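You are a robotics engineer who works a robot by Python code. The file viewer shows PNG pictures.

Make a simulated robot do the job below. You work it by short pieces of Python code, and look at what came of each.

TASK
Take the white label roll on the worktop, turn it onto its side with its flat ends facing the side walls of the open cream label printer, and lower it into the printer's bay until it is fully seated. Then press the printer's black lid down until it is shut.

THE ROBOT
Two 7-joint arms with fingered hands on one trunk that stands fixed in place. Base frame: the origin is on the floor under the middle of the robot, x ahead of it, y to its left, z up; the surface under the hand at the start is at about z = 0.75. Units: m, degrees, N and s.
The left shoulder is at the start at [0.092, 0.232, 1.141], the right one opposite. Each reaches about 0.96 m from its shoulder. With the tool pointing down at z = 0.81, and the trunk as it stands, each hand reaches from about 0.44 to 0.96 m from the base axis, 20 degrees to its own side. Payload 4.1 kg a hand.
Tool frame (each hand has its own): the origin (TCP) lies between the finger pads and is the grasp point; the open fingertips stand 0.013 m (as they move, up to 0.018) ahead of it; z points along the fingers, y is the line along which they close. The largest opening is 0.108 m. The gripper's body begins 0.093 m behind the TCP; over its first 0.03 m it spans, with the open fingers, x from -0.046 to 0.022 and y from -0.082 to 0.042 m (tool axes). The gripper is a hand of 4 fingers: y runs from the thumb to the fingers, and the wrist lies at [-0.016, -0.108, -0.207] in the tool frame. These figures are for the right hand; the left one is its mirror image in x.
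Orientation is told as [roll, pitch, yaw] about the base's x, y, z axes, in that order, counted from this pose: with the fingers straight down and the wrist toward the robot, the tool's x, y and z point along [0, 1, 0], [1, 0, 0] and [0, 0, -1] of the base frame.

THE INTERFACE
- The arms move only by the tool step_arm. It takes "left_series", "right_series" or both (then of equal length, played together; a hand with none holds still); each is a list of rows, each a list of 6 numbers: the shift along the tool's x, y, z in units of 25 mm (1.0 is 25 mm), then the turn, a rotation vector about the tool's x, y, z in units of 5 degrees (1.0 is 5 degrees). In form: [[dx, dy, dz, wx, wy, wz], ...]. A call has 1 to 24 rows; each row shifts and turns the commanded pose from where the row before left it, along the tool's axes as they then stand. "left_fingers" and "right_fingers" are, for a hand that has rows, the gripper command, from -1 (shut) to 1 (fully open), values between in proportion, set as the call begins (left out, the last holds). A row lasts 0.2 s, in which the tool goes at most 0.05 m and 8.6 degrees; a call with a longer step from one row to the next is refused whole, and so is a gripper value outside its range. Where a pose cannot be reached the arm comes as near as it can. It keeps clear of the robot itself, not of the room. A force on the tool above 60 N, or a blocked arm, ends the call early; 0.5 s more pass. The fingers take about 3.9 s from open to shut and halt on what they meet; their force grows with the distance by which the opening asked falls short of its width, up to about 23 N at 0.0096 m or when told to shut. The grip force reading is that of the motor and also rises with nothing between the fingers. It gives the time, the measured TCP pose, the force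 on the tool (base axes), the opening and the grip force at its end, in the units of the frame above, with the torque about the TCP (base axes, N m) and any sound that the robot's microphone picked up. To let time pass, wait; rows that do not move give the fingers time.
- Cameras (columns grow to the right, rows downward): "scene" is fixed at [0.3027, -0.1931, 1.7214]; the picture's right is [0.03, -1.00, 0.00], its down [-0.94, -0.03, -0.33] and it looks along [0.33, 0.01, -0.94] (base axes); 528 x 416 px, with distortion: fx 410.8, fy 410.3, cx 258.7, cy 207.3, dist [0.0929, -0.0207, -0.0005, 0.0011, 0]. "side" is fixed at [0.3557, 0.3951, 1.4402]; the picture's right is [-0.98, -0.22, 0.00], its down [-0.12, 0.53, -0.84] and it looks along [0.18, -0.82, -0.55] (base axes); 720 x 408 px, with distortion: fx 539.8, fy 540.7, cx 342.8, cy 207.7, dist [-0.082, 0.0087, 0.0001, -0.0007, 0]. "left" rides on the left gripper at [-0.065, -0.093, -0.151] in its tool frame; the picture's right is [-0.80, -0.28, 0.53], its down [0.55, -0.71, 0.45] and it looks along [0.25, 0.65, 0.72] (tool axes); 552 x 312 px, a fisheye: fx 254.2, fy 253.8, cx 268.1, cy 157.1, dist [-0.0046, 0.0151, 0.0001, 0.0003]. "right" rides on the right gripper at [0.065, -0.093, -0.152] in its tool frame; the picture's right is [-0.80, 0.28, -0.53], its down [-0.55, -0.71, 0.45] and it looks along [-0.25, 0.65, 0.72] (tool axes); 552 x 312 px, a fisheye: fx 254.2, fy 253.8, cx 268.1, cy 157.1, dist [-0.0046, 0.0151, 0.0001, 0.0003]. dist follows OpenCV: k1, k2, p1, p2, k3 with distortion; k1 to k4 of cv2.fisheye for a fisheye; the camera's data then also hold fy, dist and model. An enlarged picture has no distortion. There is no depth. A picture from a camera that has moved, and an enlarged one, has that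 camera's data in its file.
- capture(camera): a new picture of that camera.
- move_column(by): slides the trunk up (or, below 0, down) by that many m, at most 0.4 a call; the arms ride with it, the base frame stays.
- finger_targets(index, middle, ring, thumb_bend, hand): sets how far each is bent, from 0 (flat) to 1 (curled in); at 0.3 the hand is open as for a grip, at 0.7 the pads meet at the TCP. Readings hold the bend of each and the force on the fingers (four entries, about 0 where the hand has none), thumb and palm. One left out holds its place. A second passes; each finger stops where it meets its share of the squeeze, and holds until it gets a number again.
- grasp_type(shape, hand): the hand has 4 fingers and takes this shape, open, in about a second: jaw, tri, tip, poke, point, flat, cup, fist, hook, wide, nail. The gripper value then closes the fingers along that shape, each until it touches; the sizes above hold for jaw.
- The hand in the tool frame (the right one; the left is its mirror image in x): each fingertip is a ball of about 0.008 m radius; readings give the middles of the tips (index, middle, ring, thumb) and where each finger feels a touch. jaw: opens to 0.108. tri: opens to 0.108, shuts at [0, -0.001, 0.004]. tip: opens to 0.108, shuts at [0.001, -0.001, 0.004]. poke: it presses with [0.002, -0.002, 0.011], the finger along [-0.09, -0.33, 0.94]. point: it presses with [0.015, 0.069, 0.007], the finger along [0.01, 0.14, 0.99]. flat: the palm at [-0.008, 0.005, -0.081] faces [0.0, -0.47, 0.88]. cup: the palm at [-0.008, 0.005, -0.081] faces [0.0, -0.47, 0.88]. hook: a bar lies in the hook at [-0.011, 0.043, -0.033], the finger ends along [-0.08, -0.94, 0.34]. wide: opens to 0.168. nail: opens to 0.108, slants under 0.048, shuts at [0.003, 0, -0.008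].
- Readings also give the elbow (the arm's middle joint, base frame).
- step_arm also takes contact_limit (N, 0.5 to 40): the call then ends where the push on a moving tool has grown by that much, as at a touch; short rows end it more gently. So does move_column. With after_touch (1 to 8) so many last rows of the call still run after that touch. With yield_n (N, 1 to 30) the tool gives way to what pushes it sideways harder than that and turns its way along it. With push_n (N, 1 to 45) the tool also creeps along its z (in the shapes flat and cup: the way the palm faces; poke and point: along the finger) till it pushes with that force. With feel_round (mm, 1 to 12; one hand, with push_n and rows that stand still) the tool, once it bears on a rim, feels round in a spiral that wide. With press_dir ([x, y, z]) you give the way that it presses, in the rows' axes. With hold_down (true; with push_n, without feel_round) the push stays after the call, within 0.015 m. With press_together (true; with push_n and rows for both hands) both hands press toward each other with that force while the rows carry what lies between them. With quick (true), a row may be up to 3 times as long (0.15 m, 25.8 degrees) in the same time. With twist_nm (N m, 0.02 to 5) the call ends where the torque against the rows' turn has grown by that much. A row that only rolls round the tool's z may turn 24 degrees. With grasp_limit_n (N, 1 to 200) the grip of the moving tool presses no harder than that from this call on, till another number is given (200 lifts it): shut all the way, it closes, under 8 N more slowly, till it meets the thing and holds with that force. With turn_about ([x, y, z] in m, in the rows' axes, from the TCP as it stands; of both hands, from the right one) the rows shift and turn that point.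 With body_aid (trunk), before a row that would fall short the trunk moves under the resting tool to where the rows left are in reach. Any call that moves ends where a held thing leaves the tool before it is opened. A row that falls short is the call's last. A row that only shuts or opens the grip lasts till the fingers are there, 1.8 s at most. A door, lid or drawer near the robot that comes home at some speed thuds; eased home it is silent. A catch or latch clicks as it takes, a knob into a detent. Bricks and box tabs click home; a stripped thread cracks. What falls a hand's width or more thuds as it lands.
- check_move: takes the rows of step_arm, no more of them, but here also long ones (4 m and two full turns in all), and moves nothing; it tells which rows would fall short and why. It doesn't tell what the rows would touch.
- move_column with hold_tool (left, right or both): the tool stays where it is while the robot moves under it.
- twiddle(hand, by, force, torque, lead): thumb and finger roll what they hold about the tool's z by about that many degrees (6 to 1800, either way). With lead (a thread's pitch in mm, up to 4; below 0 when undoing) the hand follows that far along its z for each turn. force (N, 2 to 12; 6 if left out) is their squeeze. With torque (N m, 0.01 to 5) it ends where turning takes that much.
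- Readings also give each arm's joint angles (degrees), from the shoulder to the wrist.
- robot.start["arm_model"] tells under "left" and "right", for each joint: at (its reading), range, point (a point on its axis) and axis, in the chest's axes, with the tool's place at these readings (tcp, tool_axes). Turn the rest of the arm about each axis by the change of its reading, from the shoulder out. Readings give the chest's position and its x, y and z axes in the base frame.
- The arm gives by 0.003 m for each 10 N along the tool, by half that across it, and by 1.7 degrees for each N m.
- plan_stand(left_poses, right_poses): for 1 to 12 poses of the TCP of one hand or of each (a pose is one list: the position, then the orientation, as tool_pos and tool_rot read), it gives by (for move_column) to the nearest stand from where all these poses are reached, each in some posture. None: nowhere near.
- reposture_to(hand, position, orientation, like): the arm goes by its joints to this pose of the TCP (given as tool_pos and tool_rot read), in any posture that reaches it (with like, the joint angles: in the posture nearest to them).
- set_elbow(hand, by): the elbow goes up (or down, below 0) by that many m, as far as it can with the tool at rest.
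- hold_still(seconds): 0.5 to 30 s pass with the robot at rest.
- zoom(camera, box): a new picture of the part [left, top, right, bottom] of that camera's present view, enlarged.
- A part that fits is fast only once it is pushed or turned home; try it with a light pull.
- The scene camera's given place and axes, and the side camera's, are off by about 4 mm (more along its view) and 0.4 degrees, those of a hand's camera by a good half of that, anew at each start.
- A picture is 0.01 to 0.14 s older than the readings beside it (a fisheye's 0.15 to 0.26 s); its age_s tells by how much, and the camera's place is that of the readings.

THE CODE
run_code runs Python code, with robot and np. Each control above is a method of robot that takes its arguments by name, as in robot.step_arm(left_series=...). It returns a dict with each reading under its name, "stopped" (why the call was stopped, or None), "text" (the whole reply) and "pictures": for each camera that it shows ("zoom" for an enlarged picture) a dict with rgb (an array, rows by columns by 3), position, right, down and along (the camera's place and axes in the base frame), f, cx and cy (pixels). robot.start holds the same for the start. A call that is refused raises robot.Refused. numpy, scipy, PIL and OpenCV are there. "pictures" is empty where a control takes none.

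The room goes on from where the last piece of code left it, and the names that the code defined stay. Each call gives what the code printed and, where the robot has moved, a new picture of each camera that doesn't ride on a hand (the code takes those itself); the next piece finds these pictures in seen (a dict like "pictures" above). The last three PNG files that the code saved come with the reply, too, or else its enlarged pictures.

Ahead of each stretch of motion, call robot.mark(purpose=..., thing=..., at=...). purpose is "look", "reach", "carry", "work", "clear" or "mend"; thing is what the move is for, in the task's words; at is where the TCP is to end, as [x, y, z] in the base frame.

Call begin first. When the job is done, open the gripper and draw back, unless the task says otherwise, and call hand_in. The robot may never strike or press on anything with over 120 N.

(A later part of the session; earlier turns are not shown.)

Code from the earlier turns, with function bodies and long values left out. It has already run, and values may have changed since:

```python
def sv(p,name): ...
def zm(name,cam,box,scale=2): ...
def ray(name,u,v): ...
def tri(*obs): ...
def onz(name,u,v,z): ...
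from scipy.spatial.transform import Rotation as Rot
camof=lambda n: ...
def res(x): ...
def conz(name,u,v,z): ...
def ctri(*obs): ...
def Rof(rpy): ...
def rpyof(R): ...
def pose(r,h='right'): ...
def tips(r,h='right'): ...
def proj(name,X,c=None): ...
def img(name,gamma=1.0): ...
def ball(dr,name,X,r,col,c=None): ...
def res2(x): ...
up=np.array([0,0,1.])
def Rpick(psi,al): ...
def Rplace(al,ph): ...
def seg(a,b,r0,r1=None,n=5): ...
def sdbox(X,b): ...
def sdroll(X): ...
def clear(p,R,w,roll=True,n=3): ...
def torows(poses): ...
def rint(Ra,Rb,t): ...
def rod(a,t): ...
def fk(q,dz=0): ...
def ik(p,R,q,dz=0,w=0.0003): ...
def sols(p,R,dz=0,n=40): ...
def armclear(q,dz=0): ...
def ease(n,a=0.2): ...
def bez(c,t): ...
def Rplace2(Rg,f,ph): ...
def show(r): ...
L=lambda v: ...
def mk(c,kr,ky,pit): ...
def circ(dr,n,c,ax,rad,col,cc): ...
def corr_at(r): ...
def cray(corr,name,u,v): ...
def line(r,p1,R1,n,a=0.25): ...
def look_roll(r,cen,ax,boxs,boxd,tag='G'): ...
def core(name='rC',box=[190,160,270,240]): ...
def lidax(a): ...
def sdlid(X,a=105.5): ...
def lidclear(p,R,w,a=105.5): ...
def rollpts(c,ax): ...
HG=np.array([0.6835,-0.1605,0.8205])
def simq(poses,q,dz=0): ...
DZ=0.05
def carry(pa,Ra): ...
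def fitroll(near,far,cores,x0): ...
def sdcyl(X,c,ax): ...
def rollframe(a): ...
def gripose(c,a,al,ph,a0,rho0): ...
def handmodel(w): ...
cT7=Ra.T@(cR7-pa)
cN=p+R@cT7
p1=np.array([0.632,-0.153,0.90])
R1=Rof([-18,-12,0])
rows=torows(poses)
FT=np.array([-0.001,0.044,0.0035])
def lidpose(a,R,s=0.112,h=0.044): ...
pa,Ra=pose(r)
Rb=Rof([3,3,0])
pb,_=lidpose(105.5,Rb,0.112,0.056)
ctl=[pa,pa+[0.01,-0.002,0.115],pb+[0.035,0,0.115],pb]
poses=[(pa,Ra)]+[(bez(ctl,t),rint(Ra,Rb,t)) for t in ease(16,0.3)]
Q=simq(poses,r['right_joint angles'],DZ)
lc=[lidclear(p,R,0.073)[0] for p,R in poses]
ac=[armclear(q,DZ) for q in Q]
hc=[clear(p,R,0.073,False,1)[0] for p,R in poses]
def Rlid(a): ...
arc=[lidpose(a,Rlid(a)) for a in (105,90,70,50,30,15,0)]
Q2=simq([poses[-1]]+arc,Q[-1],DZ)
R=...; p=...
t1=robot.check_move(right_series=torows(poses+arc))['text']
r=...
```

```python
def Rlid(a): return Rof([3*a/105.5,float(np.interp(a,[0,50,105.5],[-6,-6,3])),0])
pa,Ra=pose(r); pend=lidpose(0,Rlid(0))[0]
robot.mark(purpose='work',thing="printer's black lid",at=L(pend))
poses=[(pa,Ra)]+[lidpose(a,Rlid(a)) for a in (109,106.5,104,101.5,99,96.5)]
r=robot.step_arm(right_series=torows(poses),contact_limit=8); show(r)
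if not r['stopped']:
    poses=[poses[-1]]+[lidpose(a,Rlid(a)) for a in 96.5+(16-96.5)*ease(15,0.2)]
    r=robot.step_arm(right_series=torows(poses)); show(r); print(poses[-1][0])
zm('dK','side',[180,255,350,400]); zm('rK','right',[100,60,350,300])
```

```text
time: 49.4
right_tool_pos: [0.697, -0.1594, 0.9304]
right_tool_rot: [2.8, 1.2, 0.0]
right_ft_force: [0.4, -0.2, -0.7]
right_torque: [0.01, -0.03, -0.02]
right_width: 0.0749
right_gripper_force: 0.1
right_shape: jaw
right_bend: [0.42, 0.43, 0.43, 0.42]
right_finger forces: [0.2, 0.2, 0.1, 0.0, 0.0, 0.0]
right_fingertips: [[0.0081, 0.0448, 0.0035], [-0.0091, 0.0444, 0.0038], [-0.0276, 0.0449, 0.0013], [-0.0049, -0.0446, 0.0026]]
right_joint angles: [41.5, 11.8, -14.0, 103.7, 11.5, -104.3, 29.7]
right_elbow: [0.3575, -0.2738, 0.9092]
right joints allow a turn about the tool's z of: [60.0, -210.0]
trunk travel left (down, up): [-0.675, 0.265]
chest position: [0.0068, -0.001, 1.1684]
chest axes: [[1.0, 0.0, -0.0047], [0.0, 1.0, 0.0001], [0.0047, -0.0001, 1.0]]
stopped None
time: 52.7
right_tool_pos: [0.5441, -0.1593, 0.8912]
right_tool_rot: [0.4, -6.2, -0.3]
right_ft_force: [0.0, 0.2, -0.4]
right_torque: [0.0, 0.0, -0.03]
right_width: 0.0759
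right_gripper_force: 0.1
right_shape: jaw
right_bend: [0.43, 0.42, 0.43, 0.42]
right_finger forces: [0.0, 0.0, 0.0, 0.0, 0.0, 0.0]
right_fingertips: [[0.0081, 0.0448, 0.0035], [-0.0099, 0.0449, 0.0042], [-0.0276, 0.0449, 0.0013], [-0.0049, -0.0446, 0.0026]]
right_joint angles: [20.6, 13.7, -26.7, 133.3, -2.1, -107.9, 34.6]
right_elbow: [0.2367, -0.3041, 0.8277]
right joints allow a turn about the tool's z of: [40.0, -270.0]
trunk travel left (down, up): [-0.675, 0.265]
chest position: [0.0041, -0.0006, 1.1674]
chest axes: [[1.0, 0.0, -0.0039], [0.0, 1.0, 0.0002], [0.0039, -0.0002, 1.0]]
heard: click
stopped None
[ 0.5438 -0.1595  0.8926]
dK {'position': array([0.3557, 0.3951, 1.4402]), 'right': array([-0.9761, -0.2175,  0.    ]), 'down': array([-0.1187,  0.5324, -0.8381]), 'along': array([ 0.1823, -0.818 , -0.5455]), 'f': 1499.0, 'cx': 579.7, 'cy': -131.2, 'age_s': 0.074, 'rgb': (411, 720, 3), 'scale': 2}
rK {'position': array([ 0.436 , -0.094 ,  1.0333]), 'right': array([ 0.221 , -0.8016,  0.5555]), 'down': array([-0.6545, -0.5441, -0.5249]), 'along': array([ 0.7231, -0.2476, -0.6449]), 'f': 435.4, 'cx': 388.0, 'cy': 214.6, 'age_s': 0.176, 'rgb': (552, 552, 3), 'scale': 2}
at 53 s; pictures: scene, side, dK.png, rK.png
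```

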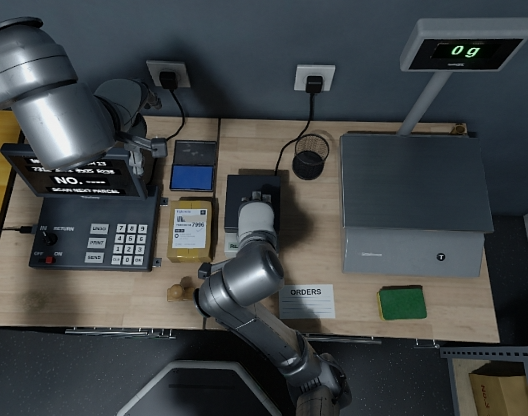

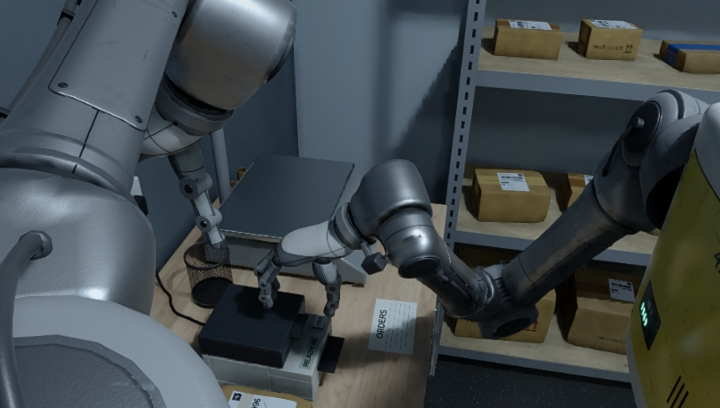

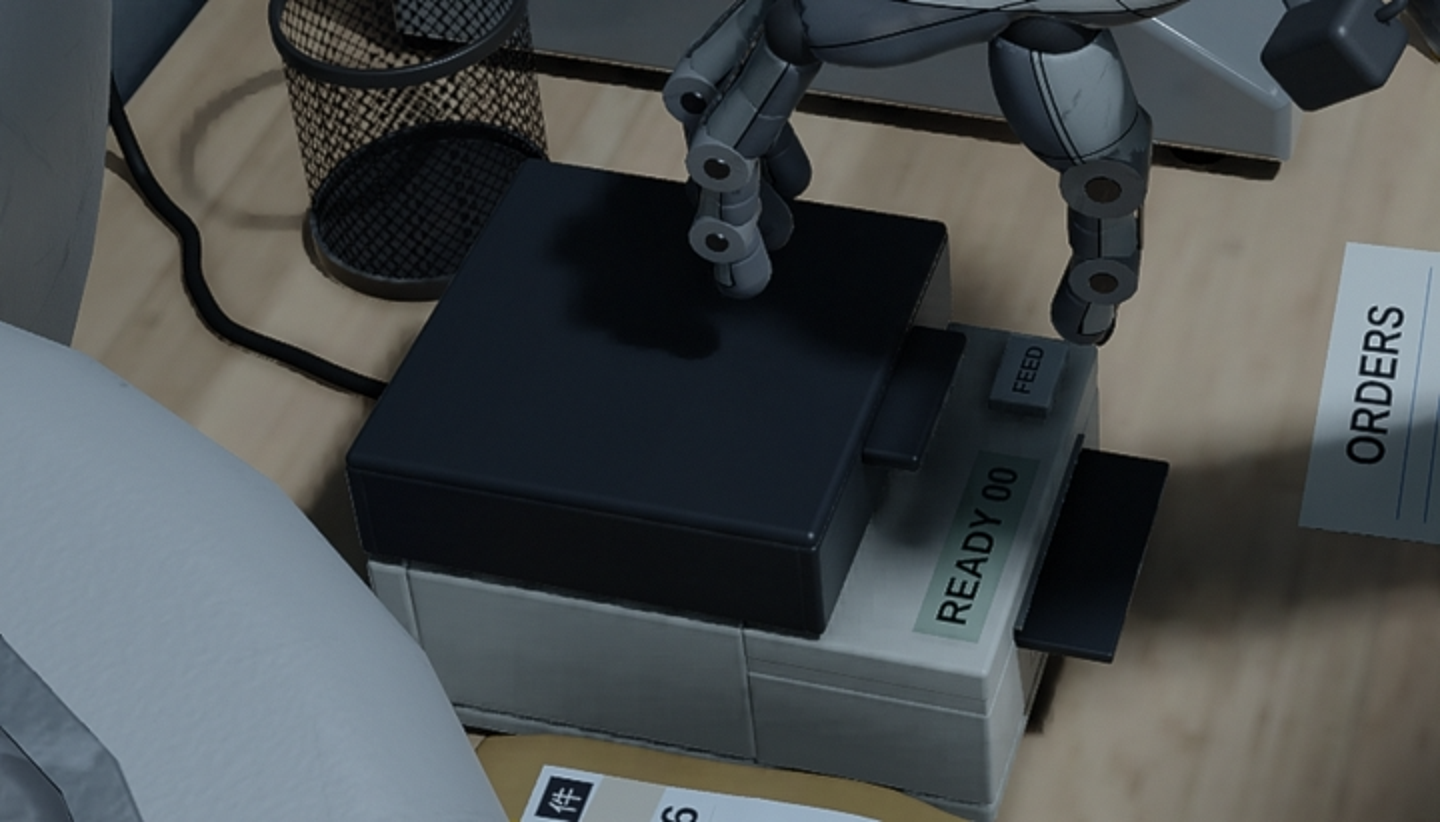

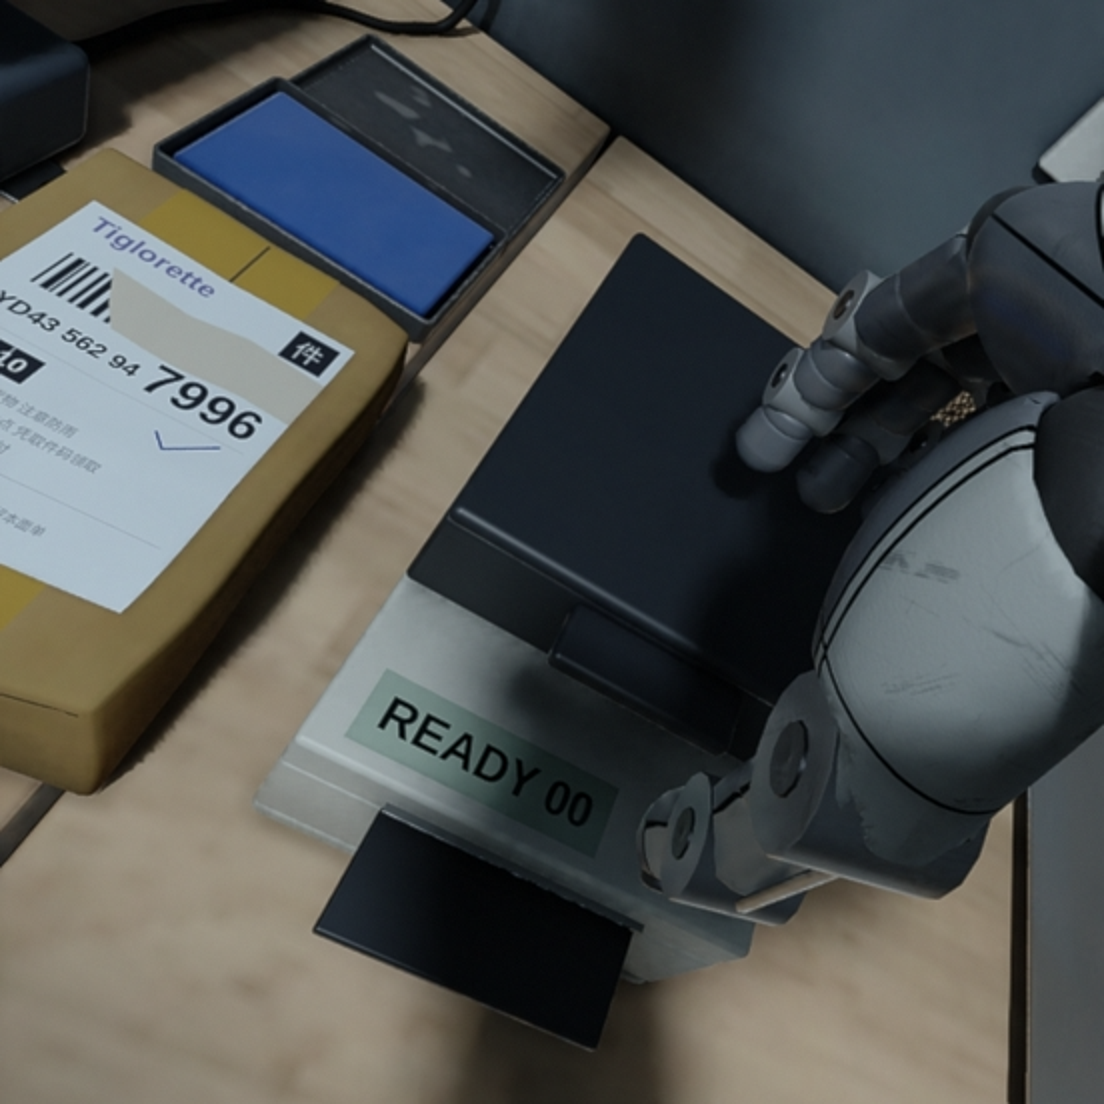

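```python
print('lid FL top',ctri(('dK',812,537),('rK',457,511)),'BL top',ctri(('dK',351,461),('rK',640,236)))
pa,Ra=pose(r); Rb=Rlid(0); pe=lidpose(0,Rb,0.106)[0]
robot.mark(purpose='work',thing="printer's black lid",at=L(pe))
poses=[(pa,Ra)]+[(pa+(pe+0.007*up-pa)*t,rint(Ra,Rb,t)) for t in (0.16,0.37,0.58,0.8,1)]+[(pe+k*up,Rb) for k in (0.004,0.002,0.0005,-0.001,-0.0022,-0.0034,-0.0046,-0.0058,-0.007)]
r=robot.step_arm(right_series=torows(poses),contact_limit=9); show(r); print(pe,tips(r))
zm('dK','side',[180,255,350,400])
```

```text
lid FL top (array([ 0.5537, -0.0989,  0.857 ]), [1.0, 1.0]) BL top (array([ 0.6804, -0.0989,  0.8551]), [1.1, 1.1])
time: 56.2
right_tool_pos: [0.5339, -0.1614, 0.8639]
right_tool_rot: [-0.3, -6.8, 0.0]
right_ft_force: [0.5, 0.7, 2.2]
right_torque: [-0.03, -0.16, 0.0]
right_width: 0.0757
right_gripper_force: 0.0
right_shape: jaw
right_bend: [0.43, 0.43, 0.43, 0.42]
right_finger forces: [0.0, 3.0, 0.0, 0.1, 0.0, 0.1]
right_fingertips: [[0.0086, 0.045, 0.0037], [-0.0099, 0.0449, 0.0042], [-0.0276, 0.0449, 0.0013], [-0.0049, -0.0446, 0.0026]]
right_touch: [-, [-0.0098, 0.0442, 0.0138], -, -]
right_joint angles: [16.0, 14.4, -29.0, 133.0, -5.0, -102.9, 34.5]
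right_elbow: [0.2089, -0.3143, 0.8166]
right joints allow a turn about the tool's z of: [40.0, -270.0]
trunk travel left (down, up): [-0.675, 0.265]
chest position: [0.0037, -0.0005, 1.1674]
chest axes: [[1.0, 0.0001, -0.0036], [-0.0001, 1.0, 0.0001], [0.0036, -0.0001, 1.0]]
stopped in row 14 (right hand): the force on the tool changed by as much as was asked; the commanded pose now lies on the row's line, as far along as the tool got
stopped stopped in row 14 (right hand): the force on the tool changed by as much as was asked; the commanded pose now lies on the row's line, as far along as the tool got
[ 0.5334 -0.1595  0.8634] [[ 0.579  -0.1528  0.8655]
 [ 0.579  -0.1713  0.8651]
 [ 0.5786 -0.189   0.8681]
 [ 0.4899 -0.1663  0.8561]]
dK {'position': array([0.3557, 0.3951, 1.4402]), 'right': array([-0.9761, -0.2175,  0.    ]), 'down': array([-0.1187,  0.5324, -0.8381]), 'along': array([ 0.1823, -0.818 , -0.5455]), 'f': 1499.0, 'cx': 579.7, 'cy': -131.2, 'age_s': 0.08, 'rgb': (411, 720, 3), 'scale': 2}
at 56 s; pictures: scene, side, dK.png
```

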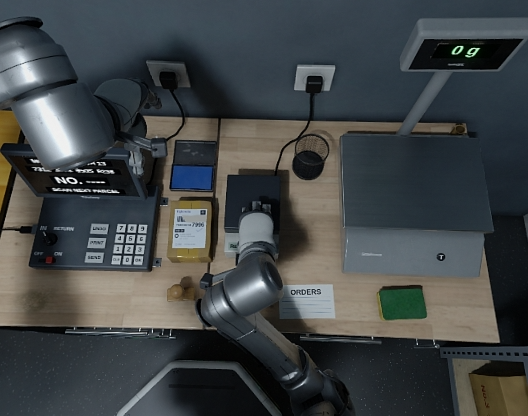

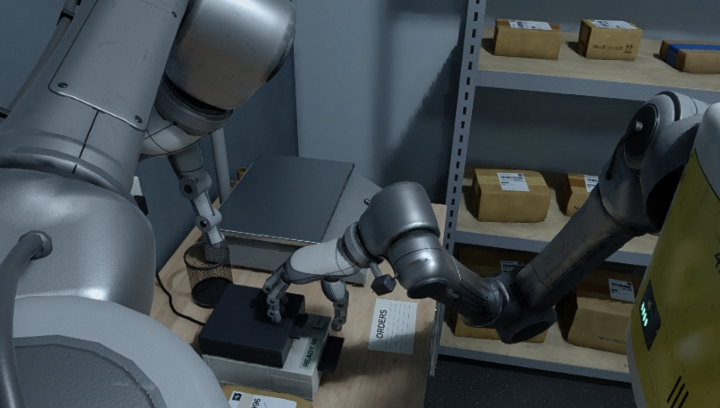

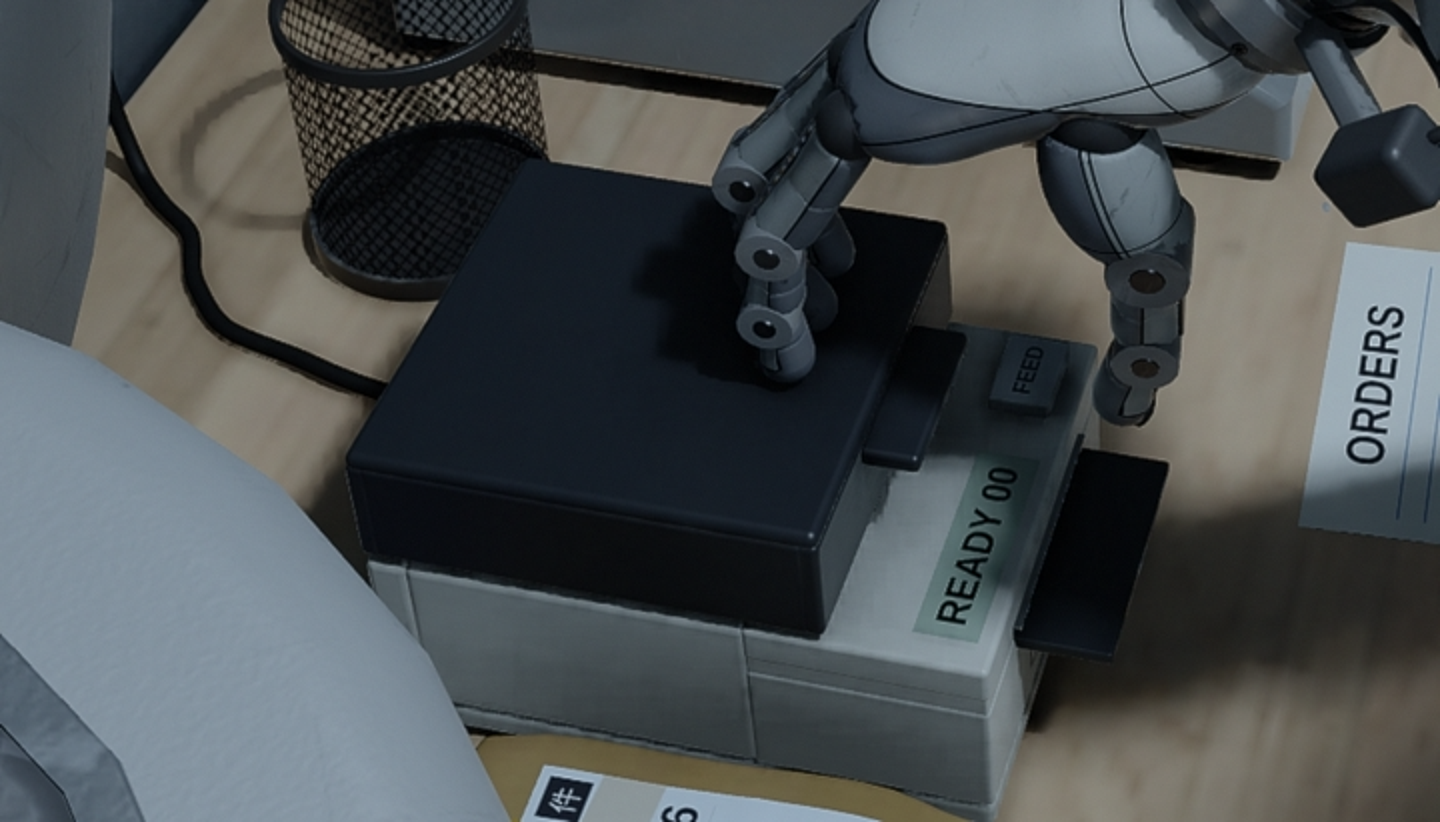

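```python
pa,Ra=pose(r); done=False
for pe,e in (((0.565,-0.25,0.975),(8,-18,-3)),((0.58,-0.24,0.97),(8,-18,0)),((0.59,-0.2,0.97),(3,-16,0))):
    pe=np.array(pe); Re=Rof(e); ctl=[pa,pa+[0.005,0,0.07],pe]
    poses=[(pa,Ra)]+[(bez(ctl,t),rint(Ra,Re,t)) for t in ease(9,0.3)]
    Q=simq(poses,r['right_joint angles'],DZ); ac=min(armclear(q,DZ) for q in Q); hc=min(clear(p,R,0.1,False,1) for p,R in poses)
    t1=robot.check_move(right_series=torows(poses))['text']; print(Q[-1].round(),ac,hc,t1)
    if t1.startswith('every') and ac[0]>20 and hc[0][0]>15:
        robot.mark(purpose='clear',thing="printer's black lid",at=L(pe))
        r=robot.step_arm(right_series=torows(poses),right_fingers=1); show(r); break
zm('dK','side',[180,255,350,400]); zm('sK','scene',[20,115,440,335])
```

```text
[  21.   20.   -7.  140.   11. -101.   31.] (52.1, 'table') [(42.5, 'thumb', 'pfront')] every row is in reach
right fingertips at the last pose, as now bent (base frame): [[0.611, -0.241, 0.983], [0.611, -0.26, 0.981], [0.61, -0.277, 0.981], [0.524, -0.251, 0.956]]
time: 58.5
right_tool_pos: [0.5667, -0.2501, 0.9723]
right_tool_rot: [8.4, -17.3, -2.9]
right_ft_force: [-0.3, 1.2, -0.4]
right_torque: [0.03, 0.02, -0.01]
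right_width: 0.1049
right_gripper_force: 0.1
right_shape: jaw
right_bend: [0.3, 0.3, 0.3, 0.3]
right_finger forces: [0.1, 0.0, 0.1, 0.0, 0.0, 0.1]
right_fingertips: [[0.0091, 0.0606, 0.0042], [-0.0099, 0.0616, 0.0047], [-0.0272, 0.0626, 0.0002], [-0.0066, -0.0608, 0.0013]]
right_joint angles: [20.5, 19.1, -6.8, 140.3, 11.7, -101.7, 30.4]
right_elbow: [0.2407, -0.3501, 0.8426]
right joints allow a turn about the tool's z of: [50.0, -260.0]
trunk travel left (down, up): [-0.675, 0.265]
chest position: [0.0041, -0.001, 1.1674]
chest axes: [[1.0, 0.0, -0.0039], [0.0, 1.0, 0.0005], [0.0039, -0.0005, 1.0]]
stopped None
dK {'position': array([0.3557, 0.3951, 1.4402]), 'right': array([-0.9761, -0.2175,  0.    ]), 'down': array([-0.1187,  0.5324, -0.8381]), 'along': array([ 0.1823, -0.818 , -0.5455]), 'f': 1499.0, 'cx': 579.7, 'cy': -131.2, 'age_s': 0.041, 'rgb': (411, 720, 3), 'scale': 2}
sK {'position': array([ 0.3027, -0.1931,  1.7214]), 'right': array([ 0.0346, -0.9994,  0.    ]), 'down': array([-0.9429, -0.0326, -0.3315]), 'along': array([ 0.3313,  0.0115, -0.9435]), 'f': 528.1, 'cx': 299.0, 'cy': 186.8, 'age_s': 0.069, 'rgb': (419, 528, 3), 'scale': 2}
at 58 s; pictures: scene, side, dK.png, sK.png
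```

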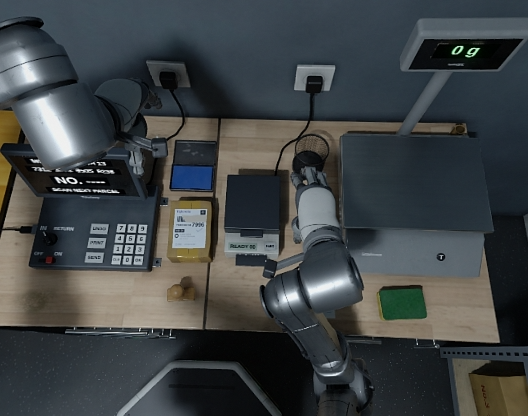

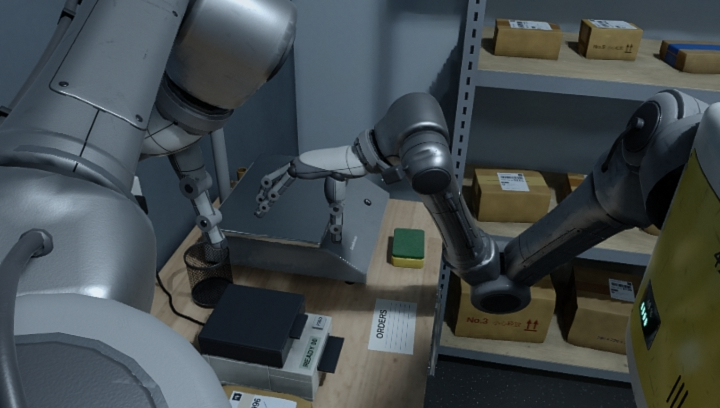

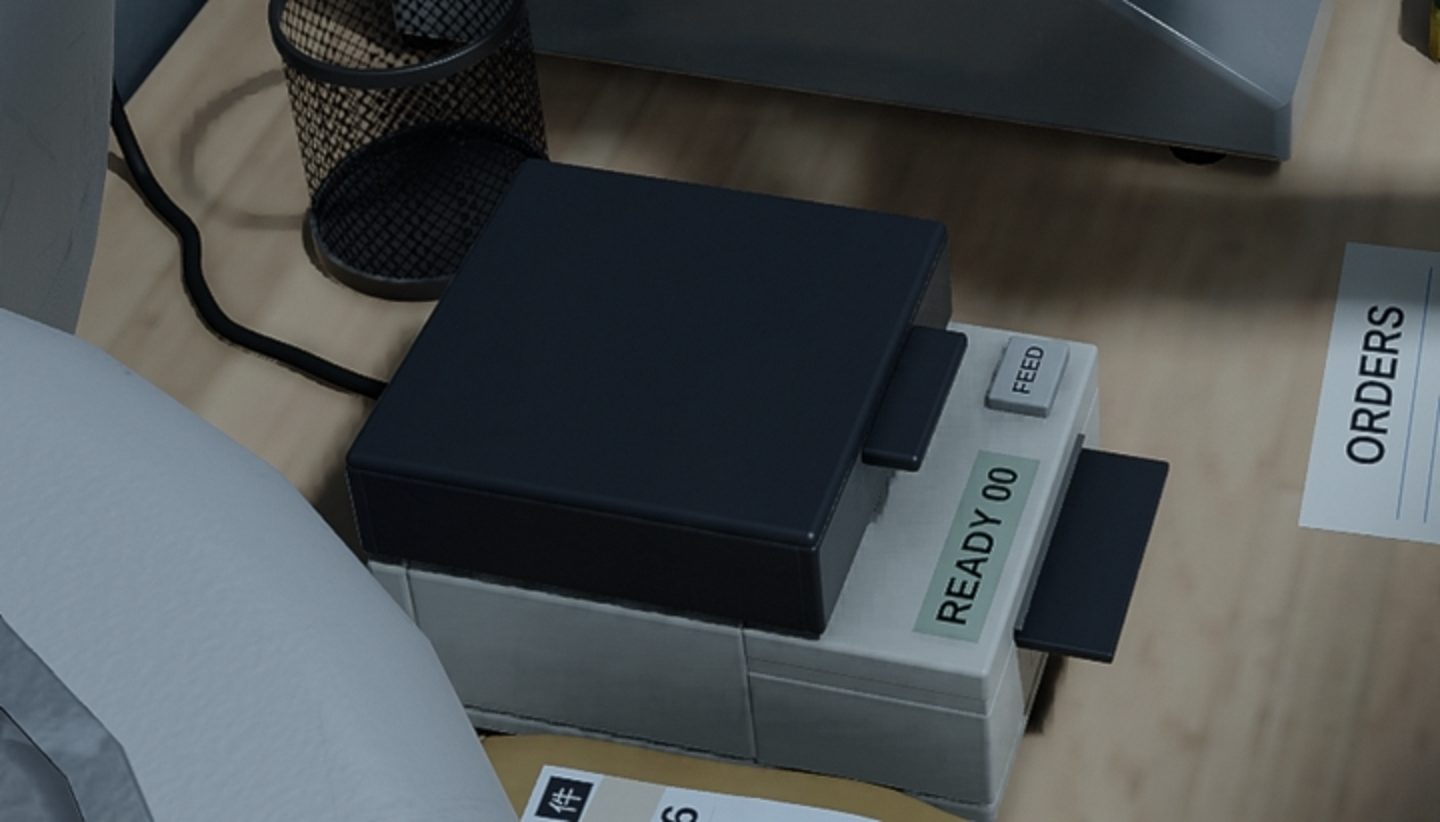

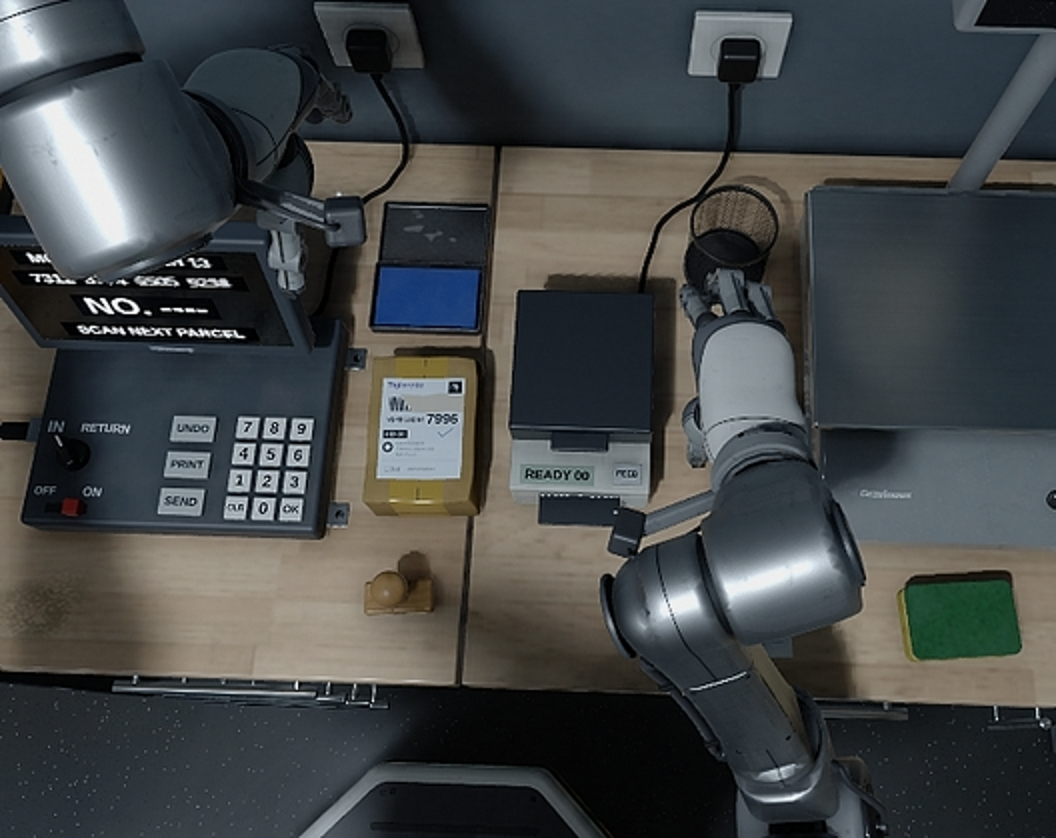

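Request:
hand_in()

```text
Handed in.
```

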